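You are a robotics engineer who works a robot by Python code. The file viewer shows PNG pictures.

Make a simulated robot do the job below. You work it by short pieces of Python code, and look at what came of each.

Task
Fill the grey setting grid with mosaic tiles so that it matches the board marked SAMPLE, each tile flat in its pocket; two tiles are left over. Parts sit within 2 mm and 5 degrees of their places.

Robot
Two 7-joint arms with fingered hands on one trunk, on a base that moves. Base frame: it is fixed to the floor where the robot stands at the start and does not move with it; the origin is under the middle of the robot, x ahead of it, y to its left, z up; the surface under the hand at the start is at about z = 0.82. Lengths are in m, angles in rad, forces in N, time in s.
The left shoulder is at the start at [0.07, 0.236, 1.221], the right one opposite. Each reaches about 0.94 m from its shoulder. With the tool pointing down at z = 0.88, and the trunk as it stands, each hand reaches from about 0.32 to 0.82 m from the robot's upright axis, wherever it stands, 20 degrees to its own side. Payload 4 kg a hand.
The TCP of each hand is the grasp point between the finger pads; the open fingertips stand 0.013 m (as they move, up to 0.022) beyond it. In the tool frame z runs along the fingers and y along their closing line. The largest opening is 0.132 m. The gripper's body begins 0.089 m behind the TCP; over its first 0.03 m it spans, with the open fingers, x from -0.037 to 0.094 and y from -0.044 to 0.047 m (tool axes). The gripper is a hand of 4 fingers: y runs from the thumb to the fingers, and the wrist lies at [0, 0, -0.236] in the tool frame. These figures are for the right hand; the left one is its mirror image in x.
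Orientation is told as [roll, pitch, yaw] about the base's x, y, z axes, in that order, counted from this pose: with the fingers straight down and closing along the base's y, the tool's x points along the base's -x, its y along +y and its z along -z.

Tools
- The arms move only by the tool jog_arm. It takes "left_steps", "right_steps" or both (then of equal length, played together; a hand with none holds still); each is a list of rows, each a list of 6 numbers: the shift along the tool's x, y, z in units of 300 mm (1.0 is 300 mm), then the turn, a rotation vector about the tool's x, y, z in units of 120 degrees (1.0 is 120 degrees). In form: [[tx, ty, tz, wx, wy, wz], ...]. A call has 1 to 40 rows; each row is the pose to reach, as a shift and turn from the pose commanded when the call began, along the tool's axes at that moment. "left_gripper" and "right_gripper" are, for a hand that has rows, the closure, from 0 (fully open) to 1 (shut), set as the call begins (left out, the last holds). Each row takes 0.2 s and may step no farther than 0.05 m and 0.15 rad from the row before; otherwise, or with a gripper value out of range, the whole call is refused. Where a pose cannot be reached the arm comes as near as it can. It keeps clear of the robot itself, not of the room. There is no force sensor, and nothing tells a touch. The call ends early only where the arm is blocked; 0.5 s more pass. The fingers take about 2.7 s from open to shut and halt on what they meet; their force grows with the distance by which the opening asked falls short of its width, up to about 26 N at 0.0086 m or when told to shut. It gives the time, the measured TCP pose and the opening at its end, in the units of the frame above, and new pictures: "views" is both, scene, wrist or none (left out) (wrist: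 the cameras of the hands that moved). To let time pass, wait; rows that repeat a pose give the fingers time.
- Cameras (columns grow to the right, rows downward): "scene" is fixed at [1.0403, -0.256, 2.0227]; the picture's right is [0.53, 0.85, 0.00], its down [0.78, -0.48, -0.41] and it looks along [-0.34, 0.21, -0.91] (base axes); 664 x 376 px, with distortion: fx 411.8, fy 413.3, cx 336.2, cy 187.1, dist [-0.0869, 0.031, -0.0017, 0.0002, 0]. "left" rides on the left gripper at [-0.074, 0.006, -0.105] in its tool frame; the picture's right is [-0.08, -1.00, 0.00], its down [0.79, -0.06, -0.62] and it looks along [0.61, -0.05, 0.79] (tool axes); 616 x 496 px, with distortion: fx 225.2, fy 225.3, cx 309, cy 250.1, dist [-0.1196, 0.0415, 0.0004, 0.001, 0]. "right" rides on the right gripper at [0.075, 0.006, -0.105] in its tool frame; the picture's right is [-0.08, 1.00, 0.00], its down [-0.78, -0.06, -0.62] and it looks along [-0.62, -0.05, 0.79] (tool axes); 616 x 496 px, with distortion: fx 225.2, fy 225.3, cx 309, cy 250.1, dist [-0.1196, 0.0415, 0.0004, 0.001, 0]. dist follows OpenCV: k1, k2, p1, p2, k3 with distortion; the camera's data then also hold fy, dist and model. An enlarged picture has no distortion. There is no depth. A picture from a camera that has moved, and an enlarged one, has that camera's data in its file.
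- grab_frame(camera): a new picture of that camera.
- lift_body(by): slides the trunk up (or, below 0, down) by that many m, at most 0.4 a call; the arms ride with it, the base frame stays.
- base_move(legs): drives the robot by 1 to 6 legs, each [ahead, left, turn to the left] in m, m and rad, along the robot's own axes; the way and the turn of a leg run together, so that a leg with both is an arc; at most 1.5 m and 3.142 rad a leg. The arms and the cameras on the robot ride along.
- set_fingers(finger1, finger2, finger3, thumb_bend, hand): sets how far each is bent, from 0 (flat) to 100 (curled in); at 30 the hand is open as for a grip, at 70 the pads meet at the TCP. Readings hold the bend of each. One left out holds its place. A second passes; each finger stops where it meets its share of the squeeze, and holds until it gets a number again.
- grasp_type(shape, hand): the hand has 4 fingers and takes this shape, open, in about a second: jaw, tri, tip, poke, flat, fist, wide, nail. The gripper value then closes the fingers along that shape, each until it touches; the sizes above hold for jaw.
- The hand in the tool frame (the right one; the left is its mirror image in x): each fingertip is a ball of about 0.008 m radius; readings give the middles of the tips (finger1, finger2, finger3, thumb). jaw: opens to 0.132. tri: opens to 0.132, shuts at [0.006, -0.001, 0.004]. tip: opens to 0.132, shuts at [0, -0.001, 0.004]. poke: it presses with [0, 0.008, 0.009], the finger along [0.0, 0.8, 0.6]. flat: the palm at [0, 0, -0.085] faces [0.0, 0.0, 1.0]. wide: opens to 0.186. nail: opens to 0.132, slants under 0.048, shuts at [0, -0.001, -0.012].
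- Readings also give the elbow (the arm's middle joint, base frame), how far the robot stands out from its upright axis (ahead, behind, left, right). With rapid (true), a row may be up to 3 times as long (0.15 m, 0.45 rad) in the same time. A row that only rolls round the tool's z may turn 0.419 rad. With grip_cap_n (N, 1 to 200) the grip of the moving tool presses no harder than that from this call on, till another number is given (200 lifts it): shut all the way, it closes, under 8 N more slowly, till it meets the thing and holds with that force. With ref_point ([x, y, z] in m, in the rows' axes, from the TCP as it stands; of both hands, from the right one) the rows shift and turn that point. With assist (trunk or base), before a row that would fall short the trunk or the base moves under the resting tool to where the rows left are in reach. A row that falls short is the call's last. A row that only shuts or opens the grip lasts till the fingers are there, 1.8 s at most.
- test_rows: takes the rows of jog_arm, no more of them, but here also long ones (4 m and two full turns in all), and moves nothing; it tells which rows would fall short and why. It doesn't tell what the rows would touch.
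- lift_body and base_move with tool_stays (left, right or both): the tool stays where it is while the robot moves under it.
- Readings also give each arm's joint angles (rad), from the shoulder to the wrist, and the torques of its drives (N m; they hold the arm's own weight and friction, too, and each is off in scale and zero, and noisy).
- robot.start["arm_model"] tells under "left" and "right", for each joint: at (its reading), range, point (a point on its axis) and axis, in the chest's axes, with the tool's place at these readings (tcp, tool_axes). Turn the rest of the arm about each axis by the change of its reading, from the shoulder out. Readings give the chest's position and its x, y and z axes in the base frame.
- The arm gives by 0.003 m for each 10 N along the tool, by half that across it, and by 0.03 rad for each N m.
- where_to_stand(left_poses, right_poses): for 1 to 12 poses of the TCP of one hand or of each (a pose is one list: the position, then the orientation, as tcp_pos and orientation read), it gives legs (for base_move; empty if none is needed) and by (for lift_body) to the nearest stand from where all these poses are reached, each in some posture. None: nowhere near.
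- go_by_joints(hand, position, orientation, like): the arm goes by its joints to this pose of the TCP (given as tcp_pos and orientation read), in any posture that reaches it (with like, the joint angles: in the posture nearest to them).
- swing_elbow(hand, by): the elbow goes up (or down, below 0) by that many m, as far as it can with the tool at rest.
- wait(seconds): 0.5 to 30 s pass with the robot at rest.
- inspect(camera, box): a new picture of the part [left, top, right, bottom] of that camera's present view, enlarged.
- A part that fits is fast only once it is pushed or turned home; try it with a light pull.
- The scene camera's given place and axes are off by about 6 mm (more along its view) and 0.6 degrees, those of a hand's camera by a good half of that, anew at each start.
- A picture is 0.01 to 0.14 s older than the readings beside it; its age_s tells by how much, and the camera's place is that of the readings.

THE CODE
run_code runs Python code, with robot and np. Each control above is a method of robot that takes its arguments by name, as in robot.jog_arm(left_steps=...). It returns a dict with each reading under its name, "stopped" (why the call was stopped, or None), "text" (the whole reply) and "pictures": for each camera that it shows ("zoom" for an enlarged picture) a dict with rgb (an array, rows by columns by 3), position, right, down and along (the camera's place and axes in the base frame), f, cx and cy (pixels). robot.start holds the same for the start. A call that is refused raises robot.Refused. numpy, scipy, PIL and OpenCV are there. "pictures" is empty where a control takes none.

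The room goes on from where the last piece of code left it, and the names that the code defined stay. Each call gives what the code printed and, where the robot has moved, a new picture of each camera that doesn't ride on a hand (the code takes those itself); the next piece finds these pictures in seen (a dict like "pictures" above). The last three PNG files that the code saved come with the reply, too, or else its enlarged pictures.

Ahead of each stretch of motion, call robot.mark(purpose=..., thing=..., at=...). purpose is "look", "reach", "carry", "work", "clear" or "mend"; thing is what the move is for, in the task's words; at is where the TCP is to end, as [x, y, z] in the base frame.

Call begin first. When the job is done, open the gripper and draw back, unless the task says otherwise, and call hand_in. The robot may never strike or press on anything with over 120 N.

Request:
begin()

```text
The code runs in /workdir/runs/start0.
time: 0.0
left_tcp_pos: [0.4227, 0.2397, 1.1027]
left_orientation: [0.002, 0.002, 0.001]
left_width: 0.1316
left_shape: jaw
left_bend: [30.0, 30.0, 30.0, 30.0]
left_fingertips: [[-0.0231, 0.0735, 0.0057], [0.0, 0.0737, 0.0049], [0.0223, 0.0746, 0.0044], [0.0, -0.0755, 0.0038]]
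left_joint angles: [2.461, 0.827, -2.019, 2.157, -1.461, 0.607, -1.913]
left_joint torques: [12.38, -5.44, 6.42, -3.13, -0.13, 0.1, -0.04]
left_elbow: [0.2416, 0.4744, 1.4126]
right_tcp_pos: [0.4501, -0.1827, 1.148]
right_orientation: [-0.001, 0.001, 0.0]
right_width: 0.1317
right_shape: jaw
right_bend: [30.0, 30.0, 30.0, 30.0]
right_fingertips: [[0.0234, 0.0738, 0.0046], [-0.0001, 0.0744, 0.0054], [-0.0232, 0.0738, 0.0058], [0.0006, -0.0751, 0.0039]]
right_joint angles: [2.468, 0.625, -1.967, 1.974, -1.461, 0.712, 1.243]
right_joint torques: [14.75, -4.15, 6.97, -3.67, 0.06, -0.06, -0.1]
right_elbow: [0.2675, -0.4138, 1.4471]
trunk travel left (down, up): [-0.7, 0.24]
robot x, y, heading: [-0.0032, -0.0031, -0.0]
stands out: [0.522, 0.288, 0.55, 0.491]
chest position: [0.0027, 0.0, 1.2203]
chest axes: [[1.0, 0.0, -0.003], [0.0, 1.0, -0.0003], [0.003, 0.0003, 1.0]]
at 0 s; pictures: scene
```

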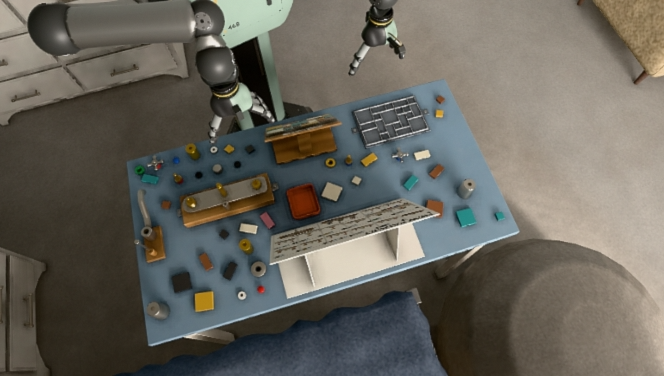

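```python
import numpy as np, cv2, json
from PIL import Image
print(robot.start.keys())
for k,v in robot.start.items():
    if k not in('pictures','text'): print(k, v)
def save(p,name):
    Image.fromarray(np.asarray(p['rgb']).astype(np.uint8)).save(name)
print({k:(v if k!='rgb' else v.shape) for k,v in robot.start['pictures']['scene'].items()})
r=robot.grab_frame(camera='left'); L0=r['pictures']['left']; save(L0,'l0.png')
r=robot.grab_frame(camera='right'); R0=r['pictures']['right']; save(R0,'r0.png')
print({k:(v if k!='rgb' else v.shape) for k,v in L0.items()})
r=robot.inspect(camera='scene',box=[330,70,520,240]); Z=r['pictures']['zoom']; save(Z,'z0.png')
print({k:(v if k!='rgb' else v.shape) for k,v in Z.items()})
print(r['text'])
```

```text
dict_keys(['stopped', 'text', 'time', 'left_tcp_pos', 'left_orientation', 'left_width', 'left_shape', 'left_bend', 'left_fingertips', 'left_joint angles', 'left_joint torques', 'left_elbow', 'right_tcp_pos', 'right_orientation', 'right_width', 'right_shape', 'right_bend', 'right_fingertips', 'right_joint angles', 'right_joint torques', 'right_elbow', 'trunk travel left (down, up)', 'robot x, y, heading', 'stands out', 'chest position', 'chest axes', 'pictures', 'arm_model'])
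stopped None
time 0.0
left_tcp_pos [0.4227, 0.2397, 1.1027]
left_orientation [0.002, 0.002, 0.001]
left_width 0.1316
left_shape jaw
left_bend [30.0, 30.0, 30.0, 30.0]
left_fingertips [[-0.0231, 0.0735, 0.0057], [0.0, 0.0737, 0.0049], [0.0223, 0.0746, 0.0044], [0.0, -0.0755, 0.0038]]
left_joint angles [2.461, 0.827, -2.019, 2.157, -1.461, 0.607, -1.913]
left_joint torques [12.38, -5.44, 6.42, -3.13, -0.13, 0.1, -0.04]
left_elbow [0.2416, 0.4744, 1.4126]
right_tcp_pos [0.4501, -0.1827, 1.148]
right_orientation [-0.001, 0.001, 0.0]
right_width 0.1317
right_shape jaw
right_bend [30.0, 30.0, 30.0, 30.0]
right_fingertips [[0.0234, 0.0738, 0.0046], [-0.0001, 0.0744, 0.0054], [-0.0232, 0.0738, 0.0058], [0.0006, -0.0751, 0.0039]]
right_joint angles [2.468, 0.625, -1.967, 1.974, -1.461, 0.712, 1.243]
right_joint torques [14.75, -4.15, 6.97, -3.67, 0.06, -0.06, -0.1]
right_elbow [0.2675, -0.4138, 1.4471]
trunk travel left (down, up) [-0.7, 0.24]
robot x, y, heading [-0.0032, -0.0031, -0.0]
stands out [0.522, 0.288, 0.55, 0.491]
chest position [0.0027, 0.0, 1.2203]
chest axes [[1.0, 0.0, -0.003], [0.0, 1.0, -0.0003], [0.003, 0.0003, 1.0]]
arm_model {'left': {'at': [2.46074, 0.82659, -2.01917, 2.15653, -1.46102, 0.60807, -1.91253], 'range': [[-1.15192, 2.96706], [-0.40143, 2.56563], [-2.56563, 2.56563], [0.03491, 2.51327], [-1.46608, 1.46608], [-2.00713, 2.00713], [-3.00197, 3.00197]], 'point': [[0.0664, 0.1619, 0.0005], [0.0664, 0.2352, 0.0005], [0.1106, 0.3118, 0.0556], [0.2376, 0.4715, 0.1916], [0.3719, 0.2237, 0.1849], [0.4144, 0.2387, 0.1207], [0.4147, 0.2387, 0.0657]], 'axis': [[0.0, -1.0, -0.0003], [-0.779, -0.0002, 0.6271], [-0.4248, -0.7355, -0.5279], [0.502, 0.2939, -0.8134], [-0.7704, -0.2754, -0.575], [-0.3357, 0.942, -0.0014], [-0.0048, -0.0002, 1.0]], 'slides': [False,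 False, False, False, False, False, False], 'tcp': [0.4155, 0.2388, -0.1156], 'tool_axes': [[-1.0, -0.0005, -0.0048], [-0.0005, 1.0, 0.0002], [0.0048, 0.0002, -1.0]]}, 'right': {'at': [2.46824, 0.6243, -1.96681, 1.97414, -1.46067, 0.71157, 1.24337], 'range': [[-1.15192, 2.96706], [-0.40143, 2.56563], [-2.56563, 2.56563], [0.03491, 2.51327], [-1.46608, 1.46608], [-2.00713, 2.00713], [-3.00197, 3.00197]], 'point': [[0.0664, -0.1626, 0.0004], [0.0664, -0.2359, 0.0004], [0.1189, -0.2968, 0.0666], [0.2615, -0.4155, 0.2269], [0.3927, -0.1659, 0.2249], [0.4415, -0.1824, 0.1657], [0.4418, -0.1824, 0.1107]], 'axis': [[0.0, -1.0, -0.0003], [0.7836, 0.0002, -0.6213], [0.5041, -0.5847, 0.6356], [-0.5829, 0.3127, 0.75], [0.7138, -0.244, 0.6565], [0.3219, 0.9468, 0.0019], [0.005, 0.0003, -1.0]], 'slides': [False, False, False, False, False, False, False], 'tcp': [0.4427, -0.1823, -0.0707], 'tool_axes': [[-1.0, 0.0002, -0.005], [0.0002, 1.0, 0.0003], [0.005, 0.0003, -1.0]]}}
{'position': array([ 1.0403, -0.256 ,  2.0227]), 'right': array([0.5298, 0.8482, 0.    ]), 'down': array([ 0.7753, -0.4842, -0.4056]), 'along': array([-0.344 ,  0.2149, -0.9141]), 'f': 411.8, 'cx': 336.2, 'cy': 187.1, 'fy': 413.3, 'dist': array([-0.0869,  0.031 , -0.0017,  0.0002,  0.    ]), 'model': 'radial', 'age_s': 0.077, 'rgb': (376, 664, 3)}
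{'position': array([0.4965, 0.2446, 1.206 ]), 'right': array([ 7.630e-02, -9.971e-01, -9.000e-04]), 'down': array([-0.7841, -0.0605,  0.6177]), 'along': array([-0.6159, -0.0464, -0.7864]), 'f': 225.2, 'cx': 309.0, 'cy': 250.1, 'fy': 225.3, 'dist': array([-0.1196,  0.0415,  0.0004,  0.001 ,  0.    ]), 'model': 'radial', 'age_s': 0.031, 'rgb': (496, 616, 3)}
{'position': array([ 1.0403, -0.256 ,  2.0227]), 'right': array([0.5298, 0.8482, 0.    ]), 'down': array([ 0.7753, -0.4842, -0.4056]), 'along': array([-0.344 ,  0.2149, -0.9141]), 'f': 897.4, 'cx': 134.1, 'cy': 259.3, 'age_s': 0.077, 'rgb': (377, 664, 3)}
2.18 times; it has an f, cx and cy of its own
at 0 s; pictures: l0.png, r0.png, z0.png
```

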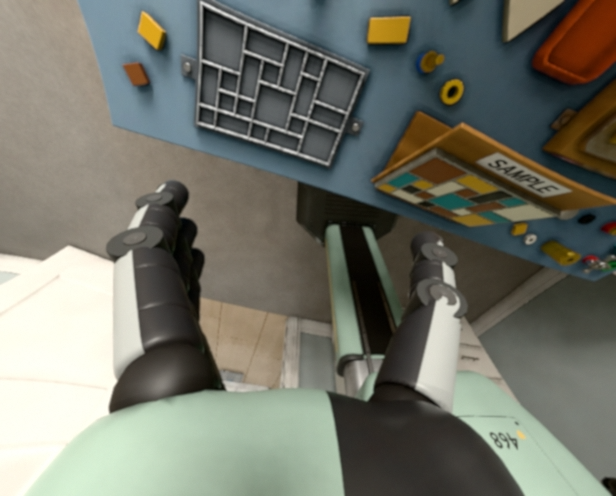

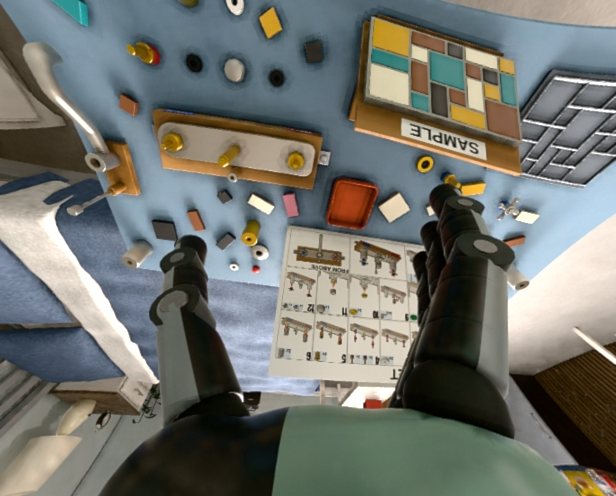

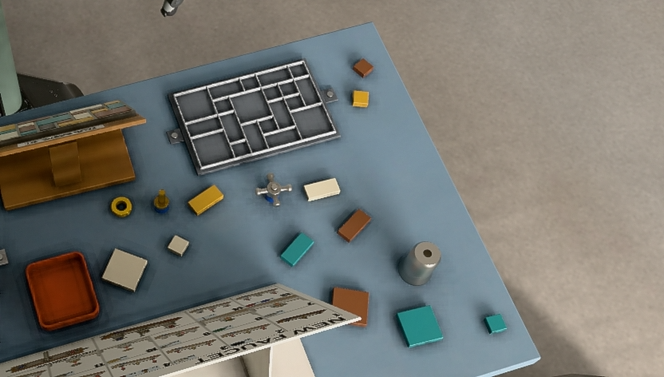

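```python
def zoom(cam,box,name=None):
    r=robot.inspect(camera=cam,box=[int(b) for b in box]); Z=r['pictures']['zoom']
    if name: save(Z,name)
    return Z
ZS=zoom('right',[340,0,540,175],'zs.png')
ZG=zoom('left',[170,0,380,175],'zg.png')
ZG2=zoom('scene',[345,88,440,155],'zg2.png')
for Z in (ZS,ZG,ZG2): print({k:(v if k!='rgb' else v.shape) for k,v in Z.items()})
```

```text
{'position': array([ 0.375 , -0.1772,  1.2514]), 'right': array([ 0.0769,  0.9971, -0.0017]), 'down': array([ 0.786 , -0.0597,  0.6154]), 'along': array([ 0.6134, -0.0486, -0.7882]), 'f': 570.2, 'cx': -50.7, 'cy': 693.4, 'age_s': 0.033, 'rgb': (500, 616, 3)}
{'position': array([0.4965, 0.2446, 1.206 ]), 'right': array([ 7.630e-02, -9.971e-01, -9.000e-04]), 'down': array([-0.7841, -0.0605,  0.6177]), 'along': array([-0.6159, -0.0464, -0.7864]), 'f': 570.0, 'cx': 402.3, 'cy': 693.5, 'age_s': 0.031, 'rgb': (500, 616, 3)}
{'position': array([ 1.0403, -0.256 ,  2.0227]), 'right': array([0.5298, 0.8482, 0.    ]), 'down': array([ 0.7753, -0.4842, -0.4056]), 'along': array([-0.344 ,  0.2149, -0.9141]), 'f': 2294.8, 'cx': 15.5, 'cy': 555.0, 'age_s': 0.077, 'rgb': (377, 664, 3)}
at 0 s; pictures: zs.png, zg.png, zg2.png
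```

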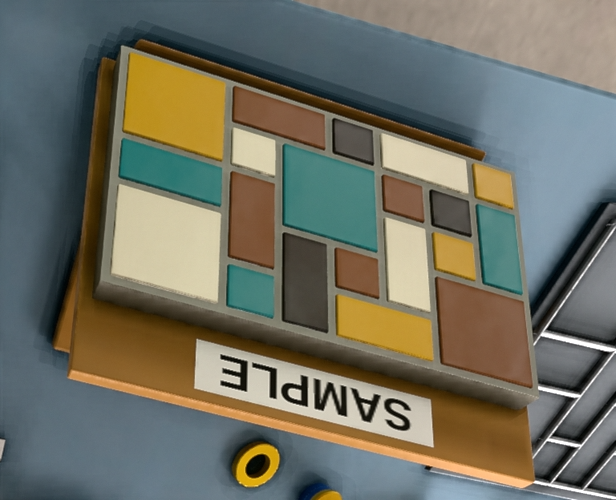

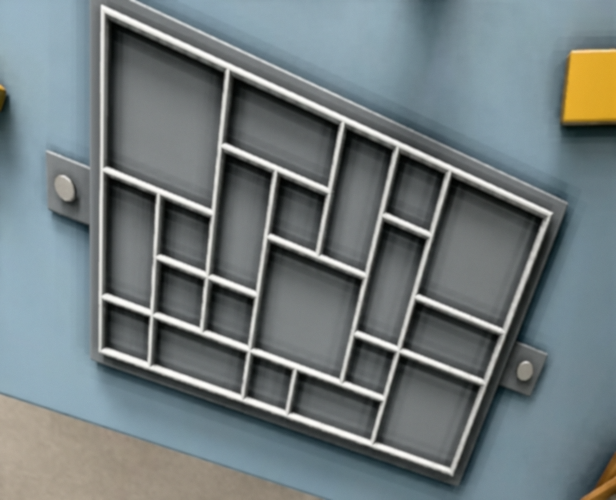

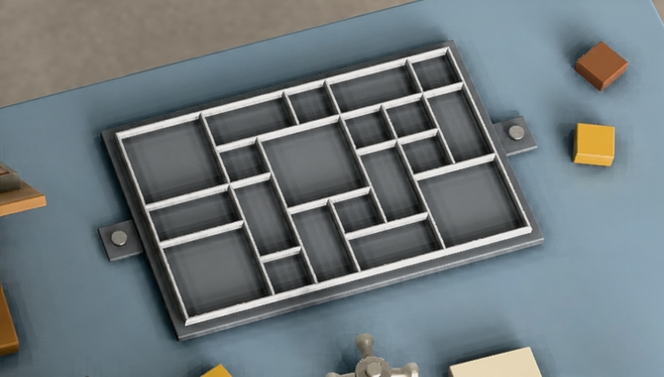

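```python
ZA=zoom('scene',[120,130,300,250],'za.png')
ZB=zoom('scene',[130,215,310,345],'zb.png')
ZC=zoom('scene',[260,105,400,235],'zc.png')
```

```text
at 0 s; pictures: za.png, zb.png, zc.png
```

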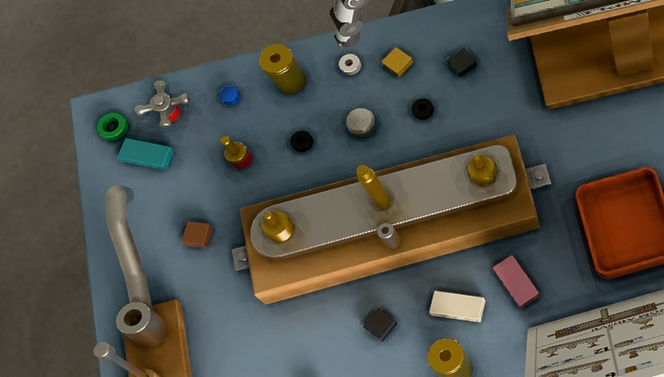

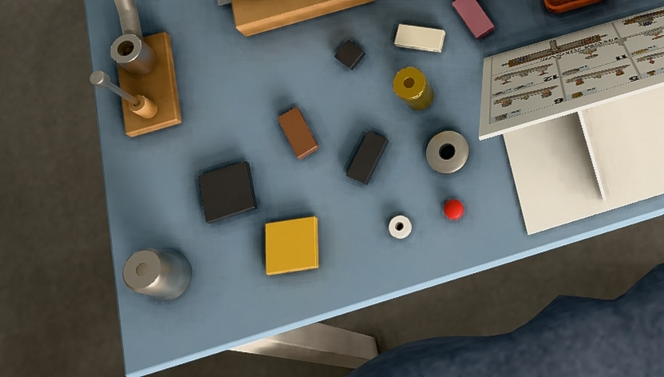

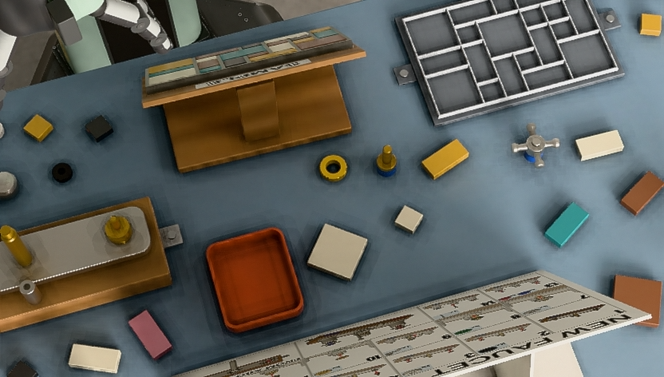

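```python
def cam_R(p): 
    R=np.stack([p['right'],p['down'],p['along']],1).astype(float)
    u,s,vt=np.linalg.svd(R); return u@vt
def project(p,P):
    P=np.asarray(P,float); sh=P.shape[:-1]; P=P.reshape(-1,3)
    q=(P-p['position'])@cam_R(p)
    x=q[:,0]/q[:,2]; y=q[:,1]/q[:,2]
    if 'dist' in p and p['dist'] is not None:
        k1,k2,p1,p2,k3=p['dist']; r2=x*x+y*y; c=1+k1*r2+k2*r2*r2+k3*r2**3
        x,y=x*c+2*p1*x*y+p2*(r2+2*x*x), y*c+p1*(r2+2*y*y)+2*p2*x*y
    out=np.stack([p['f']*x+p['cx'],p.get('fy',p['f'])*y+p['cy']],1)
    out[q[:,2]<=0]=-1e4
    return out.reshape(sh+(2,))
def ray(p,uv):
    uv=np.asarray(uv,float).reshape(-1,2)
    x=(uv[:,0]-p['cx'])/p['f']; y=(uv[:,1]-p['cy'])/p.get('fy',p['f'])
    if 'dist' in p and p['dist'] is not None:
        k1,k2,p1,p2,k3=p['dist']; xd,yd=x.copy(),y.copy()
        for i in range(40):
            r2=x*x+y*y; c=1+k1*r2+k2*r2*r2+k3*r2**3
            x,y=(xd-2*p1*x*y-p2*(r2+2*x*x))/c,(yd-p1*(r2+2*y*y)-2*p2*x*y)/c
    d=np.stack([x,y,np.ones_like(x)],1)@cam_R(p).T
    return d/np.linalg.norm(d,axis=1,keepdims=True)
def hit(p,uv,z):
    d=ray(p,uv); t=(z-p['position'][2])/d[:,2]
    return p['position']+d*t[:,None]
def ortho(p,x0,x1,y0,y1,z,res):
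    # picture: up=+x, left=+y
    xs=np.arange(x1,x0,-res); ys=np.arange(y1,y0,-res)
    X,Y=np.meshgrid(xs,ys,indexing='ij')
    uv=project(p,np.stack([X,Y,np.full_like(X,z)],-1)).astype(np.float32)
    im=cv2.remap(np.asarray(p['rgb']).astype(np.uint8),uv[...,0],uv[...,1],cv2.INTER_CUBIC)
    h,w=p['rgb'].shape[:2]
    m=(uv[...,0]>1)&(uv[...,0]<w-2)&(uv[...,1]>1)&(uv[...,1]<h-2)
    return im,m
S0=robot.grab_frame(camera='scene')['pictures']['scene']
print(hit(S0,[[126,162],[444,79],[519,233],[148,346]],0.82))
def scene_tiles():
    zs=[]
    for v in range(65,350,55):
        for u in range(115,530,100):
            zs.append(zoom('scene',[u,v,u+111,min(376,v+63)]))
    return zs
ZT0=scene_tiles()
def mosaic(zs,x0,x1,y0,y1,z,res):
    out=None
    for p in zs:
        im,m=ortho(p,x0,x1,y0,y1,z,res)
        if out is None: out=np.zeros_like(im)
        out[m]=im[m]
    return out
def gridlines(im,x1,y1,res,step=0.1):
    im=im.copy(); H,W=im.shape[:2]
    for x in np.arange(np.floor(x1/step)*step,x1-H*res,-step):
        r=int(round((x1-x)/res)); cv2.line(im,(0,r),(12,r),(255,255,0),1); cv2.putText(im,'%.2f'%x,(14,r+4),0,0.4,(255,255,0),1)
        for y in np.arange(np.floor(y1/step)*step,y1-W*res,-step):
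            c=int(round((y1-y)/res)); cv2.drawMarker(im,(c,r),(255,255,0),cv2.MARKER_CROSS,5,1)
    for y in np.arange(np.floor(y1/step)*step,y1-W*res,-step):
        c=int(round((y1-y)/res)); cv2.putText(im,'%.2f'%y,(c-15,12),0,0.4,(255,255,0),1)
    return im
M=mosaic(ZT0,0.1,1.1,-0.8,0.55,0.828,0.001)
Image.fromarray(gridlines(M,1.1,0.55,0.001)).save('map.png')
```

```text
[[ 0.13646204 -0.52363697  0.82      ]
 [ 0.43130072  0.58927502  0.82      ]
 [ 1.01936632  0.42445184  0.82      ]
 [ 0.72055588 -0.67783469  0.82      ]]
at 0 s; pictures: map.png
```

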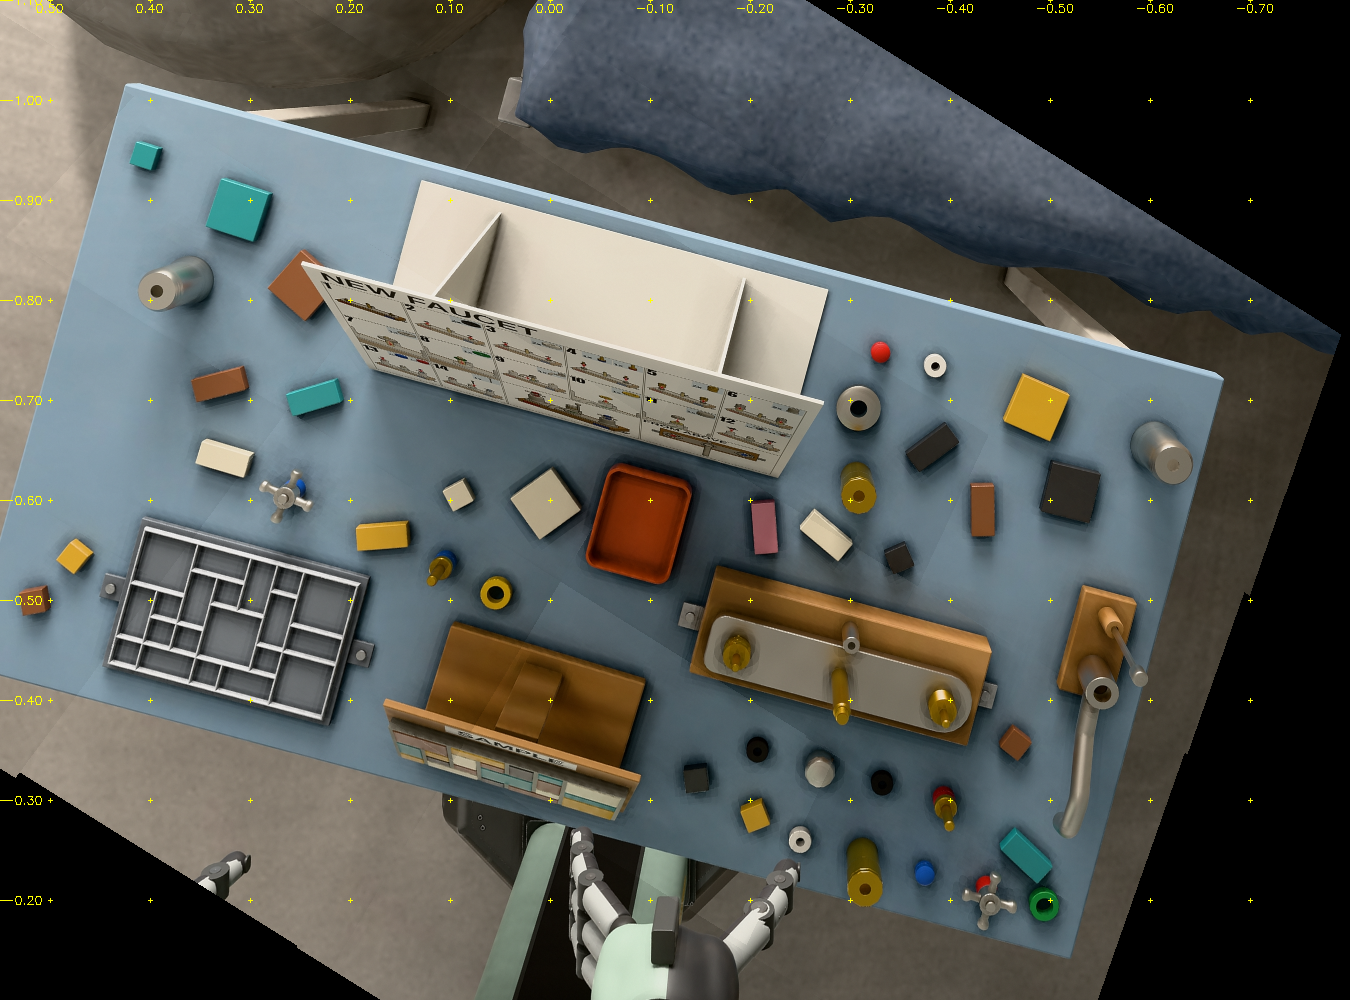

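```python
Z1=zoom('left',[110,0,212,100],'z1.png')
Z2=zoom('left',[185,65,287,150],'z2.png')
Z3=zoom('left',[290,0,420,105],'z3.png')
for Z in (Z1,Z2,Z3): print({k:(v if k!='rgb' else v.shape) for k,v in Z.items()})
```

```text
{'position': array([0.4965, 0.2446, 1.206 ]), 'right': array([ 7.630e-02, -9.971e-01, -9.000e-04]), 'down': array([-0.7841, -0.0605,  0.6177]), 'along': array([-0.6159, -0.0464, -0.7864]), 'f': 1000.3, 'cx': 1024.6, 'cy': 1214.3, 'age_s': 0.031, 'rgb': (500, 616, 3)}
{'position': array([0.4965, 0.2446, 1.206 ]), 'right': array([ 7.630e-02, -9.971e-01, -9.000e-04]), 'down': array([-0.7841, -0.0605,  0.6177]), 'along': array([-0.6159, -0.0464, -0.7864]), 'f': 1131.1, 'cx': 705.9, 'cy': 1015.9, 'age_s': 0.031, 'rgb': (500, 616, 3)}
{'position': array([0.4965, 0.2446, 1.206 ]), 'right': array([ 7.630e-02, -9.971e-01, -9.000e-04]), 'down': array([-0.7841, -0.0605,  0.6177]), 'along': array([-0.6159, -0.0464, -0.7864]), 'f': 926.6, 'cx': 102.9, 'cy': 1127.1, 'age_s': 0.031, 'rgb': (500, 616, 3)}
at 0 s; pictures: z1.png, z2.png, z3.png
```

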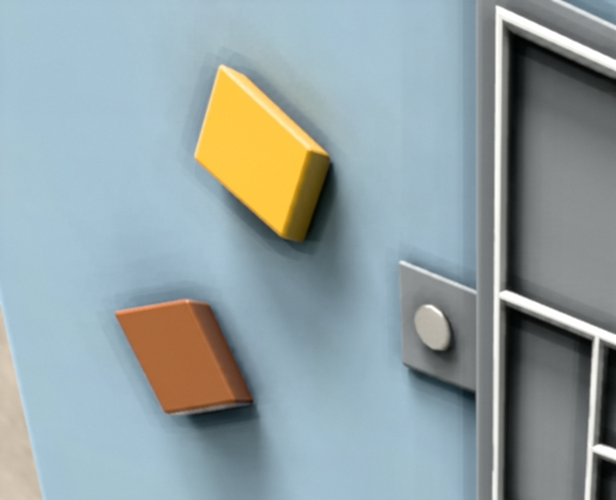

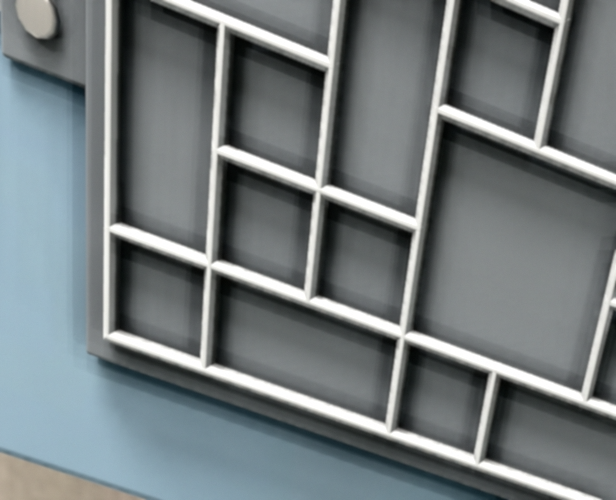

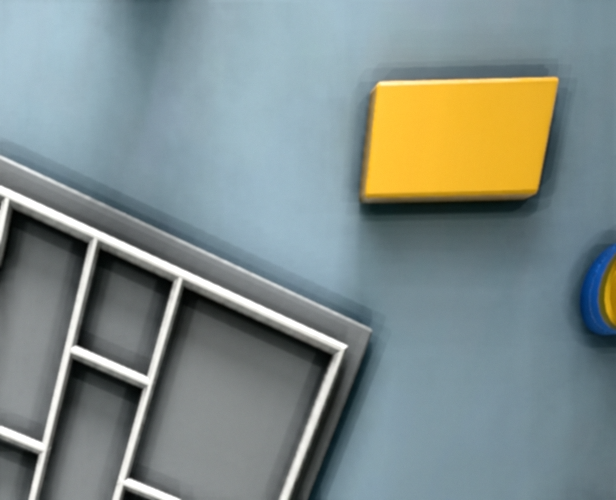

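```python
from scipy.optimize import minimize, least_squares
from scipy.ndimage import map_coordinates, gaussian_filter
from scipy.spatial.transform import Rotation as Rot
# pockets: name: (colour, c0, r0, nc, nr); columns run to the robot's left, rows away from it
POCK={'Y4':('yellow',0,0,2,2),'B2a':('brown',2,0,2,1),'D1a':('dark',4,0,1,1),'C2a':('cream',5,0,2,1),'Y1a':('yellow',7,0,1,1),
'C1':('cream',2,1,1,1),'T4':('teal',3,1,2,2),'B1a':('brown',5,1,1,1),'D1b':('dark',6,1,1,1),'T2a':('teal',7,1,1,2),
'T2b':('teal',0,2,2,1),'B2b':('brown',2,2,1,2),'C2b':('cream',5,2,1,2),'Y1b':('yellow',6,2,1,1),
'C4':('cream',0,3,2,2),'D2':('dark',3,3,1,2),'B1b':('brown',4,3,1,1),'B4':('brown',6,3,2,2),'T1':('teal',2,4,1,1),'Y2':('yellow',4,4,2,1)}
own=np.full((7,10),-1); 
for i,(k,(c,c0,r0,nc,nr)) in enumerate(POCK.items()):
    assert (own[r0+1:r0+nr+1,c0+1:c0+nc+1]==-1).all(); own[r0+1:r0+nr+1,c0+1:c0+nc+1]=i
SEG=[]
for r in range(6):
    for c in range(8):
        if own[r,c+1]!=own[r+1,c+1]: SEG.append(((c,r),(c+1,r)))
for r in range(5):
    for c in range(9):
        if own[r+1,c]!=own[r+1,c+1]: SEG.append(((c,r),(c,r+1)))
SEG=np.array(SEG,float)
def g2w(g,cr,dz=0):
    # g = x,y,yaw,pitch,z
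    cr=np.asarray(cr,float); a=(cr[...,1]-2.5)*g[3]; b=(cr[...,0]-4)*g[3]
    c,s=np.cos(g[2]),np.sin(g[2])
    return np.stack([g[0]+c*a-s*b,g[1]+s*a+c*b,np.full_like(a,g[4]+dz)],-1)
ts=np.linspace(0.2,0.8,5)
GP=(SEG[:,0,None,:]*(1-ts[None,:,None])+SEG[:,1,None,:]*ts[None,:,None]).reshape(-1,2)
def gray(p): return np.asarray(p['rgb']).astype(float).mean(2)
def samp(im,uv): return map_coordinates(im,[uv[...,1],uv[...,0]],order=1,mode='nearest')
def fitgrid(p,g0,free,sig=(4,2,1)):
    g=np.array(g0,float); sc=np.array([1e-3,1e-3,1e-2,2e-4,1e-3])[free]
    for s in sig:
        im=gaussian_filter(gray(p),s)
        def f(v):
            gg=g.copy(); gg[free]+=v*sc
            return -samp(im,project(p,g2w(gg,GP))).mean()
        r=minimize(f,np.zeros(len(free)),method='Nelder-Mead',options=dict(initial_simplex=np.vstack([np.zeros(len(free)),np.eye(len(free))]),xatol=1e-3,fatol=1e-4))
        g[free]+=r.x*sc
    return g,r.fun
def drawgrid(p,g,im=None,col=(255,0,0)):
    if im is None: im=np.ascontiguousarray(p['rgb']).astype(np.uint8).copy()
    for s in SEG:
        a=project(p,g2w(g,s)); cv2.line(im,tuple(np.round(a[0]*16).astype(int)),tuple(np.round(a[1]*16).astype(int)),col,1,cv2.LINE_AA,4)
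    return im
for z in (0.825,0.83,0.835):
  for Z,cor in ((ZG,[[104,8],[551,213],[452,472],[102,351]]),(ZG2,[[531,231],[187,322],[118,134],[448,48]])):
    P=hit(Z,cor,z); c=P.mean(0); d=(P[0]-P[3]+P[1]-P[2])/2
    g0=[c[0],c[1],np.arctan2(d[1],d[0]),np.linalg.norm(d)/5,z]
    g,fv=fitgrid(Z,g0,[0,1,2,3]); print(z,np.round(g,5),np.degrees(g[2]),fv)
    if z==0.83: Image.fromarray(drawgrid(Z,g)).save('g%d.png'%(Z is ZG))
```

```text
0.825 [ 0.4761   0.29329 -0.24645  0.02713  0.825  ] -14.120626578131912 -215.72629972862973
0.825 [ 0.47598  0.31897 -0.26475  0.02754  0.825  ] -15.169295476481457 -196.3367159560644
0.83 [ 0.47637  0.29265 -0.24645  0.02678  0.83   ] -14.120488354884605 -215.72632776357722
0.83 [ 0.47833  0.31657 -0.26476  0.02743  0.83   ] -15.169636278847753 -196.33670848586974
0.835 [ 0.47664  0.29202 -0.24645  0.02642  0.835  ] -14.120739996721243 -215.72631480177677
0.835 [ 0.48069  0.31417 -0.26475  0.02731  0.835  ] -15.169167031316459 -196.3366779327534
at 0 s; pictures: g1.png, g0.png
```

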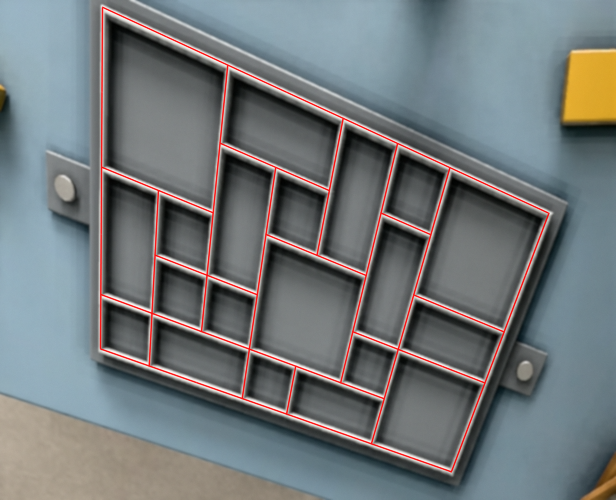

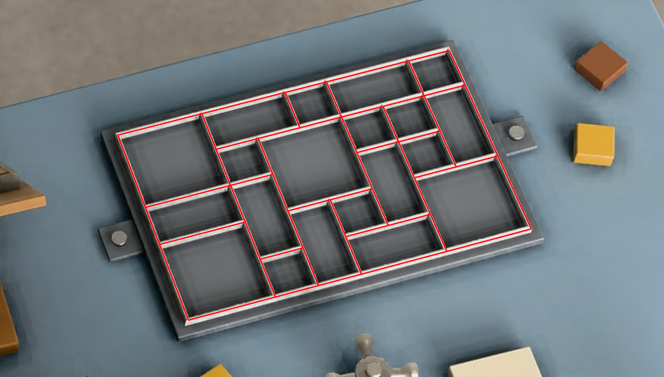

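```python
import copy
# tiles: x,y,yaw(long axis), nl,nw
def mp(c,r): return [1.1-r*0.001,0.55-c*0.001]
def ang(c0,r0,c1,r1): return np.arctan2(-(c1-c0),-(r1-r0))
TIL={'T1':mp(146,155)+[ang(130,165,137,141),1,1],'T4':mp(239,209)+[ang(207,226,222,179),2,2],'B4':mp(304,285)+[ang(269,288,301,251),2,2],
'B2L':mp(220,384)+[ang(193,378,243,366),2,1],'T2L':mp(314,397)+[ang(287,392,337,379),2,1],'C2L':mp(225,457)+[ang(203,439,254,453),2,1],
'Y1L':mp(75,556)+[ang(57,557,73,540),1,1],'B1L':mp(35,600)+[ang(21,591,45,586),1,1],'Y2':mp(383,535)+[ang(357,525,408,521),2,1],
'C1':mp(458,494)+[ang(443,488,464,477),1,1],'C4':mp(545,503)+[ang(511,499,551,468),2,2],'P2':mp(764,527)+[ang(754,553,751,501),2,1],
'C2R':mp(826,535)+[ang(814,510,852,543),2,1],'D1R':mp(899,558)+[ang(884,551,905,542),1,1],'D2':mp(932,446)+[ang(906,451,947,423),2,1],
'B2R':mp(983,509)+[ang(971,535,972,483),2,1],'Y4':mp(1036,407)+[ang(1003,421,1023,373),2,2],'D4':mp(1070,491)+[ang(1040,512,1050,460),2,2],
'B1R':mp(1015,742)+[ang(1000,741,1015,726),1,1],'T2R':mp(1025,856)+[ang(1016,829,1052,866),2,1],'Y1R':mp(755,815)+[ang(741,806,762,798),1,1],
'D1N':mp(696,779)+[ang(684,768,708,764),1,1]}
DIM=dict(pitch=0.027,gap=0.0035,h=0.010,zt=0.82)
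def tdims(t,D=None):
    D=D or DIM
    return np.array([t[3]*D['pitch']-D['gap'],t[4]*D['pitch']-D['gap'],D['h']])
CN=np.array([[sx,sy,sz] for sz in (1,-1) for sx,sy in ((1,1),(-1,1),(-1,-1),(1,-1))],float)
def tcorners(t,D=None):
    D=D or DIM
    d=tdims(t,D); R=Rot.from_euler('z',t[2]).as_matrix()
    return (CN*d/2)@R.T+[t[0],t[1],D['zt']+d[2]/2]
EDG=[(0,1),(1,2),(2,3),(3,0),(4,5),(5,6),(6,7),(7,4),(0,4),(1,5),(2,6),(3,7)]
def drawbox(p,C,im=None,col=(255,0,0)):
    if im is None: im=np.ascontiguousarray(p['rgb']).astype(np.uint8).copy()
    a=project(p,C)
    if np.abs(a).max()>5000: return im
    for i,j in EDG: cv2.line(im,tuple(np.round(a[i]*16).astype(int)),tuple(np.round(a[j]*16).astype(int)),col,1,cv2.LINE_AA,4)
    return im
ims=[]
for p in (L0,R0):
    q=dict(p); im=np.ascontiguousarray(p['rgb']).astype(np.uint8).copy()
    for k,t in TIL.items():
        drawbox(p,tcorners(t),im)
        uv=project(p,[t[0],t[1],0.83])
        if 0<uv[0]<616 and 0<uv[1]<496: cv2.putText(im,k,(int(uv[0])+8,int(uv[1])),0,0.35,(255,255,255),1)
    ims.append(cv2.resize(im[:300],None,fx=2,fy=2,interpolation=cv2.INTER_CUBIC))
Image.fromarray(np.vstack(ims)).save('ov.png')
```

```text
at 0 s; pictures: ov.png
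```

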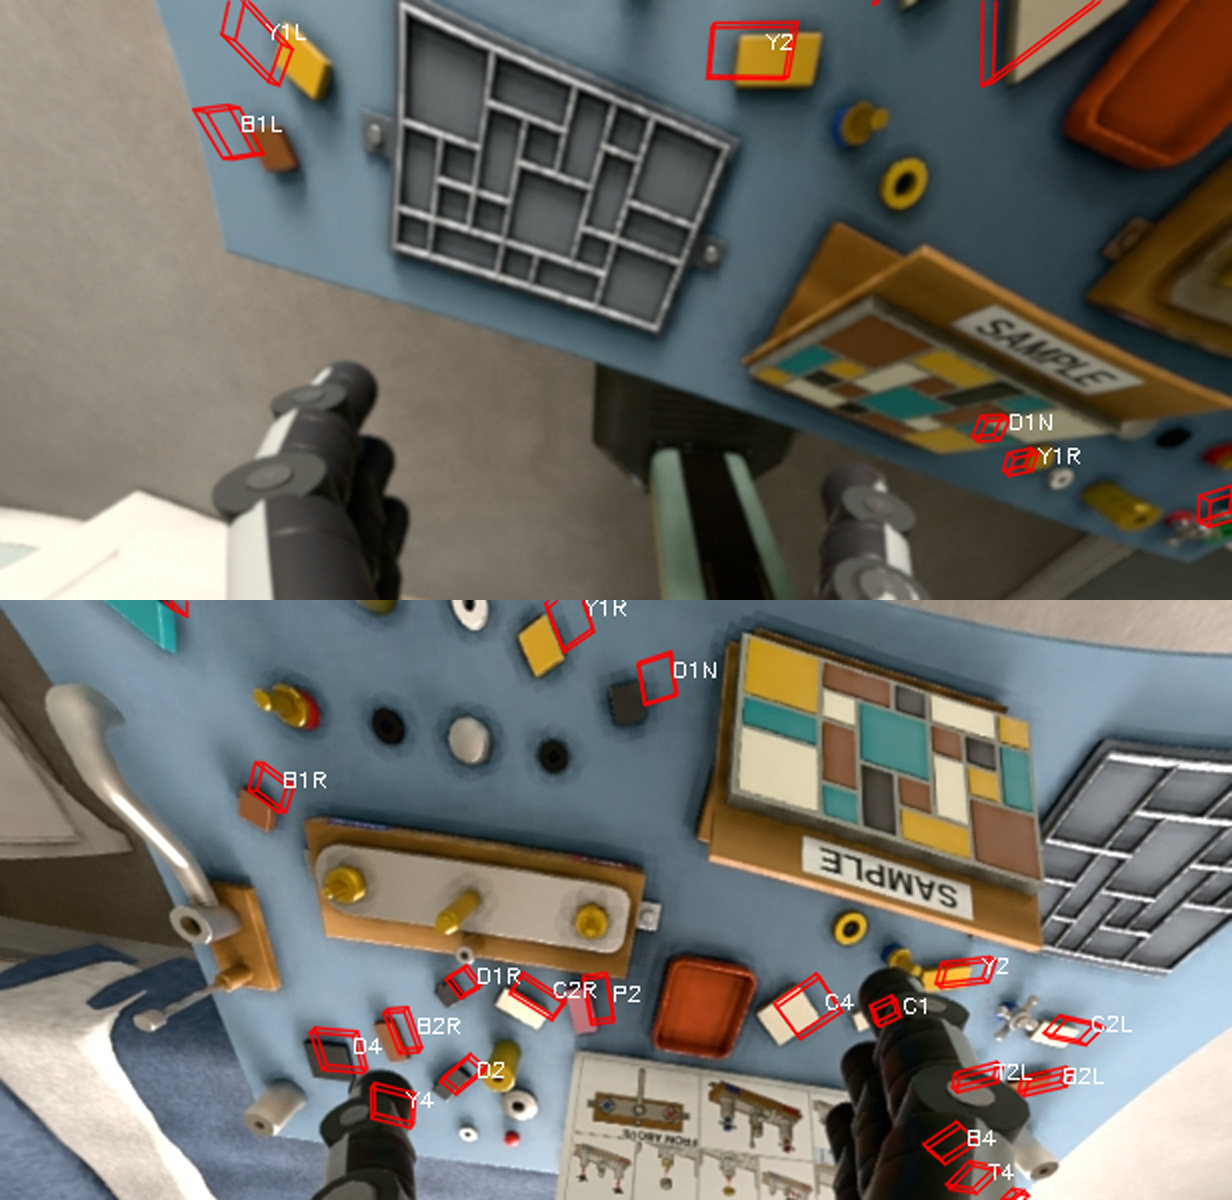

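```python
def zoom_at(cam,base,P,half=None,name=None):
    uv=project(base,P); h,w=base['rgb'].shape[:2]
    hw=half or w/12; hh=hw*h/w
    b=[max(0,uv[0]-hw),max(0,uv[1]-hh),min(w,uv[0]+hw),min(h,uv[1]+hh)]
    return zoom(cam,b,name)
def sil_edges(p,C):
    a=project(p,C)
    hull=cv2.convexHull(a.astype(np.float32),returnPoints=False).ravel()
    return [(hull[i],hull[(i+1)%len(hull)]) for i in range(len(hull))],a
def chroma_img(p,C):
    im=np.asarray(p['rgb']).astype(float); a=project(p,C); c=a.mean(0); H,W=im.shape[:2]
    ring=c+(a-c)*1.5
    bg=np.median(np.stack([samp(im[...,k],ring) for k in range(3)],1),0)
    inn=a[:4].mean(0)+(a[:4]-a[:4].mean(0))*0.3
    fg=np.median(np.stack([samp(im[...,k],inn) for k in range(3)],1),0)
    b=bg/np.linalg.norm(bg); w=fg-b*(fg@b); w/=max(w@w,1e-6)
    return im@w,fg,bg
def find_sil(p,C,rng,m=None,n=9):
    if m is None: m=chroma_img(p,C)[0]
    m=gaussian_filter(m,1.0); H,W=m.shape
    E,a=sil_edges(p,C); c=a.mean(0); obs=[]
    for i,j in E:
        if (min(i,j),max(i,j)) not in [(min(e),max(e)) for e in EDG]: continue
        d=a[j]-a[i]; L=np.linalg.norm(d)
        if L<14: continue
        nn=np.array([d[1],-d[0]])/L
        if nn@((a[i]+a[j])/2-c)<0: nn=-nn
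        for t in np.linspace(0.15,0.85,n if L>35 else 2):
            q=a[i]+d*t; s=np.arange(-rng,rng+0.01,0.25); uv=q+s[:,None]*nn
            if uv.min()<2 or uv[:,0].max()>W-3 or uv[:,1].max()>H-3: continue
            v=samp(m,uv); g=gaussian_filter(-np.gradient(v),2); k=np.argmax(g)
            if k<2 or k>len(s)-3 or g[k]<0.004: continue
            obs.append((i,j,uv[k][0],uv[k][1]))
    return np.array(obs).reshape(-1,4)
def sil_res(p,C,obs):
    a=project(p,C); A=a[obs[:,0].astype(int)]; B=a[obs[:,1].astype(int)]; d=B-A
    return (d[:,0]*(obs[:,3]-A[:,1])-d[:,1]*(obs[:,2]-A[:,0]))/np.linalg.norm(d,axis=1)
def fit_tile(p,t,rngs=(20,10,5,3),D=None):
    t=list(t)
    for rng in rngs:
        obs=find_sil(p,tcorners(t,D),rng)
        if len(obs)<8: return t,obs,99
        f=lambda v: sil_res(p,tcorners([t[0]+v[0]*1e-3,t[1]+v[1]*1e-3,t[2]+v[2]*0.03]+t[3:],D),obs)
        r=least_squares(f,np.zeros(3),loss='soft_l1',f_scale=1.0); v=r.x
        t=[t[0]+v[0]*1e-3,t[1]+v[1]*1e-3,t[2]+v[2]*0.03]+t[3:]
    return t,obs,np.median(np.abs(r.fun))
def crop(p,C,im,s=200):
    a=project(p,C); c=a.mean(0); r=max(np.abs(a-c).max()*1.4,20)
    Mx=np.array([[s/2/r,0,s/2-c[0]*s/2/r],[0,s/2/r,s/2-c[1]*s/2/r]])
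    return cv2.warpAffine(im,Mx,(s,s),flags=cv2.INTER_CUBIC)
def sheet(cs,nc=6):
    cs=list(cs)
    while len(cs)%nc: cs.append(np.zeros_like(cs[0]))
    return np.vstack([np.hstack(cs[i:i+nc]) for i in range(0,len(cs),nc)])
V0=[]; cs=[]
def addview(cam,base,k,t):
    Z=zoom_at(cam,base,[t[0],t[1],0.825])
    t2,obs,e=fit_tile(Z,t); V0.append(dict(cam=cam,p=Z,k=k,t=t2,obs=obs,e=e))
    im=drawbox(Z,tcorners(t2)); c=crop(Z,tcorners(t2),im); cv2.putText(c,cam[0]+' '+k,(3,14),0,0.5,(255,255,255),1); cs.append(c)
    print(cam,k,np.round(t2[:3],4),len(obs),round(e,2))
for k,t in TIL.items(): addview('scene',S0,k,t)
for k,uv in dict(Y1L=(151,31),B1L=(136,74),Y2=(389,30)).items():
    P=hit(L0,uv,0.826)[0]; addview('left',L0,k,[P[0],P[1]]+TIL[k][2:])
for k,uv in dict(Y1R=(271,22),D1N=(313,51),B1R=(128,104),D1R=(225,196),C2R=(261,204),P2=(291,205),C4=(394,208),B2R=(195,220),D4=(164,229),C2L=(527,217)).items():
    P=hit(R0,uv,0.826)[0]; addview('right',R0,k,[P[0],P[1]]+TIL[k][2:])
Image.fromarray(sheet(cs,7)).save('sheet.png')
```

```text
scene T1 [ 0.9462  0.4109 -0.3135] 27 0.81
scene T4 [ 0.8917  0.3164 -0.3127] 27 0.51
scene B4 [ 0.8148  0.2467 -0.725 ] 25 0.33
scene B2L [ 0.7157  0.3318 -1.3199] 36 0.71
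scene T2L [ 0.7025  0.2366 -1.2824] 36 0.87
scene C2L [ 0.642   0.3289 -1.8588] 19 0.52
scene Y1L [ 0.5429  0.4773 -0.6704] 21 0.75
scene B1L [ 0.4989  0.5173 -1.3937] 22 0.99
scene Y2 [ 0.5634  0.1692 -1.4914] 18 0.75
scene C1 [ 0.6029  0.0957 -1.0826] 27 0.55
scene C4 [ 0.5961  0.0048 -0.9435] 18 0.49
scene P2 [ 0.5727 -0.2139  0.0753] 36 0.5
scene C2R [ 0.5644 -0.2758 -2.2717] 36 0.62
scene D1R [ 0.5465 -0.3467 -1.163 ] 18 0.54
scene D2 [ 0.6528 -0.3819 -0.9495] 33 0.48
scene B2R [ 0.59   -0.4326  0.0133] 36 1.15
scene Y4 [ 0.6926 -0.4863 -0.4107] 36 0.78
scene D4 [ 0.6082 -0.5198 -0.2488] 24 0.58
scene B1R [ 0.3564 -0.465  -0.6653] 36 0.96
scene T2R [ 0.2434 -0.4761 -2.3249] 36 1.24
scene Y1R [ 0.2834 -0.2052 -1.1886] 27 0.79
scene D1N [ 0.3151 -0.146  -1.4488] 25 0.35
left Y1L [ 0.5365  0.4501 -0.663 ] 20 0.08
left B1L [ 0.4937  0.489  -1.4467] 14 0.82
left Y2 [ 0.5624  0.1473 -1.4192] 16 1.02
right Y1R [ 0.2982 -0.2265 -1.1785] 28 0.93
right D1N [ 0.3343 -0.1678 -1.4419] 36 0.77
right B1R [ 0.3722 -0.4844 -0.6345] 20 1.45
right D1R [ 0.5543 -0.3663 -1.1002] 29 1.2
right C2R [ 0.5763 -0.2938 -2.2605] 36 1.22
right P2 [ 0.5881 -0.2318  0.0892] 27 1.21
right C4 [ 0.6052 -0.0151 -0.9303] 37 0.87
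right B2R [ 0.6032 -0.4495 -0.0335] 33 1.22
right D4 [ 0.621  -0.5433 -0.2212] 28 0.73
right C2L [ 0.6517  0.3131 -1.8503] 19 0.17
at 0 s; pictures: sheet.png
```

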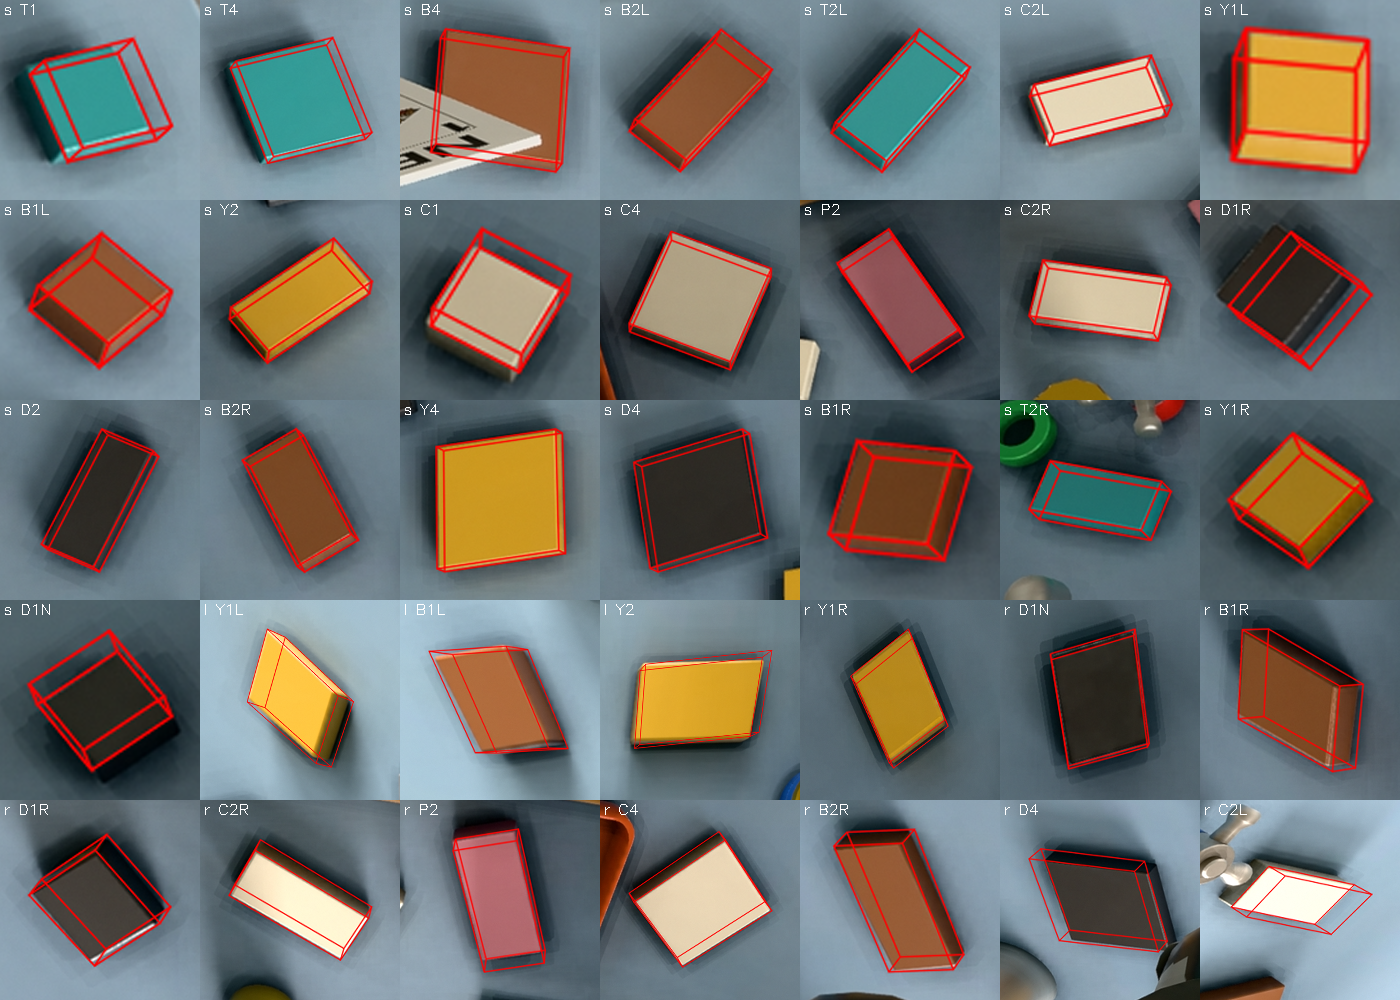

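```python
AM=robot.start['arm_model']
def rotm(ax,a):
    x,y,z=ax; K=np.array([[0,-z,y],[z,0,-x],[-y,x,0]]); return np.eye(3)+np.sin(a)*K+(1-np.cos(a))*K@K
AMn={h:dict(at=np.array(m['at']),rg=np.array(m['range']),pt=np.array(m['point']),ax=np.array(m['axis'])/np.linalg.norm(m['axis'],axis=1,keepdims=True),tcp=np.array(m['tcp']),R=np.array(m['tool_axes']).T) for h,m in AM.items()}
def fk(h,q):
    m=AMn[h]; R=np.eye(3); t=np.zeros(3); P=[];A=[]
    for i in range(7):
        P.append(R@m['pt'][i]+t); A.append(R@m['ax'][i])
        Ri=rotm(m['ax'][i],q[i]-m['at'][i]); t=t+R@(m['pt'][i]-Ri@m['pt'][i]); R=R@Ri
    return R@m['tcp']+t,R@m['R'],np.array(P),np.array(A)
R00=np.diag([-1.,1,-1])
def Rof(o): return Rot.from_euler('xyz',o).as_matrix()@R00
def oof(R): return Rot.from_matrix(R@R00).as_euler('xyz')
def ik(h,p,R,q0,it=60,marg=0.0):
    m=AMn[h]; q=np.array(q0,float); lo=m['rg'][:,0]+marg; hi=m['rg'][:,1]-marg; q=np.clip(q,lo,hi)
    for k in range(it):
        pp,RR,P,A=fk(h,q); e=np.r_[p-pp,0.3*Rot.from_matrix(R@RR.T).as_rotvec()]
        if np.linalg.norm(e)<2e-4: break
        J=np.vstack([np.cross(A,pp-P).T,0.3*A.T]); act=np.ones(7,bool)
        for _ in range(3):
            Ja=J*act; dq=Ja.T@np.linalg.solve(Ja@Ja.T+1e-4*np.eye(6),e)
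            bad=((q<=lo+1e-6)&(dq<0))|((q>=hi-1e-6)&(dq>0))
            if not bad.any(): break
            act&=~bad
        dq*=min(1,0.3/np.abs(dq).max()); q=np.clip(q+dq,lo,hi)
    return q,np.linalg.norm(e)
h='left'
for dz in (0.83-1.22+0.1,0.83-1.22,0.83-1.22-0.1,0.93-1.22):
    print('tcp z rel chest',round(dz,2),' columns y=0.7..-0.5')
    for x in np.arange(0.8,0.14,-0.05):
        s=''
        for y in np.arange(0.7,-0.51,-0.05):
            q,e=ik(h,np.array([x,y,dz]),Rof([0,0,1.9]),AMn[h]['at']*[1,1,1,1,1,1,0],it=40)
            s+='# ' if e<1e-3 else '. '
        print('%.2f'%x,s)
```

```text
tcp z rel chest -0.29  columns y=0.7..-0.5
0.80 . . . . . . . . . . . . . . . . . . . . . . . . . 
0.75 . . . . . . . . . . . . . . . . . . . . . . . . . 
0.70 . . . . . . # # # # # # # # . . . . . . . . . . . 
0.65 . . . . # # # # # # # # # # # # . . . . . . . . . 
0.60 . . # # # # # # # # # # # # # # # . . . . . . . . 
0.55 . # # # # # # # # # # # # # # # # # . . . . . . . 
0.50 # # # # # # # # # # # # # # # # # # . . . . . . . 
0.45 # # # # # # # # # # # # # # # # # # # . . . . . . 
0.40 # . . . . # # # # # # # # # # # # # # . . . . . . 
0.35 . . . . . . . # # # # # # # # # # # # . . . . . . 
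0.30 . . . . . . . . . . . . # # # # # # # . . . . . . 
0.25 . . . . . . . . . . . . . . # # # # . . . . . . . 
0.20 . . . . . . . . . . . . . . # # # # . . . . . . . 
0.15 . . . . . . . . . . . . . . . # # . . . . . . . . 
tcp z rel chest -0.39  columns y=0.7..-0.5
0.80 . . . . . . . . . . . . . . . . . . . . . . . . . 
0.75 . . . . . . . . . . . . . . . . . . . . . . . . . 
0.70 . . . . . . # # # # # # # . . . . . . . . . . . . 
0.65 . . . . # # # # # # # # # # # # . . . . . . . . . 
0.60 . . # # # # # # # # # # # # # # # . . . . . . . . 
0.55 . # # # # # # # # # # # # # # # # . . . . . . . . 
0.50 # # # # # # # # # # # # # # # # # # . . . . . . . 
0.45 # # # # # # # # # # # # # # # # # # . . . . . . . 
0.40 # # # # # # # # # # # # # # # # # # # . . . . . . 
0.35 # # # # # # # # # # # # # # # # # # # . . . . . . 
0.30 # # # # # # # # # # # # # # # # # # # . . . . . . 
0.25 # # # # # # # . . . . . # # # # # # . . . . . . . 
0.20 # # # # # # . . . . . . . # # # # # . . . . . . . 
0.15 . # # # . # . . . . . . . . # # # . . . . . . . . 
tcp z rel chest -0.49  columns y=0.7..-0.5
0.80 . . . . . . . . . . . . . . . . . . . . . . . . . 
0.75 . . . . . . . . . . . . . . . . . . . . . . . . . 
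0.70 . . . . . . . . . # . . . . . . . . . . . . . . . 
0.65 . . . . . # # # # # # # # # # . . . . . . . . . . 
0.60 . . . # # # # # # # # # # # # # . . . . . . . . . 
0.55 . # # # # # # # # # # # # # # # # . . . . . . . . 
0.50 # # # # # # # # # # # # # # # # # # . . . . . . . 
0.45 # # # # # # # # # # # # # # # # # # . . . . . . . 
0.40 # # # # # # # # # # # # # # # # # # # . . . . . . 
0.35 # # # # # # # # # # # # # # # # # # # . . . . . . 
0.30 # # # # # # # # # # # # # # # # # # # . . . . . . 
0.25 # # # # # # # # # # # # # # # # # # . . . . . . . 
0.20 # # # # # # # # # # # # # # # # # # . . . . . . . 
0.15 # # # # # # # # # . . # # # # # # . . . . . . . . 
tcp z rel chest -0.29  columns y=0.7..-0.5
0.80 . . . . . . . . . . . . . . . . . . . . . . . . . 
0.75 . . . . . . . . . . . . . . . . . . . . . . . . . 
0.70 . . . . . . # # # # # # # # . . . . . . . . . . . 
0.65 . . . . # # # # # # # # # # # # . . . . . . . . . 
0.60 . . # # # # # # # # # # # # # # # . . . . . . . . 
0.55 . # # # # # # # # # # # # # # # # # . . . . . . . 
0.50 # # # # # # # # # # # # # # # # # # . . . . . . . 
0.45 # # # # # # # # # # # # # # # # # # # . . . . . . 
0.40 # . . . . # # # # # # # # # # # # # # . . . . . . 
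0.35 . . . . . . . # # # # # # # # # # # # . . . . . . 
0.30 . . . . . . . . . . . . # # # # # # # . . . . . . 
0.25 . . . . . . . . . . . . . . # # # # . . . . . . . 
0.20 . . . . . . . . . . . . . . # # # # . . . . . . . 
0.15 . . . . . . . . . . . . . . . # # . . . . . . . .
at 0 s; pictures: none, as the robot has not moved
```

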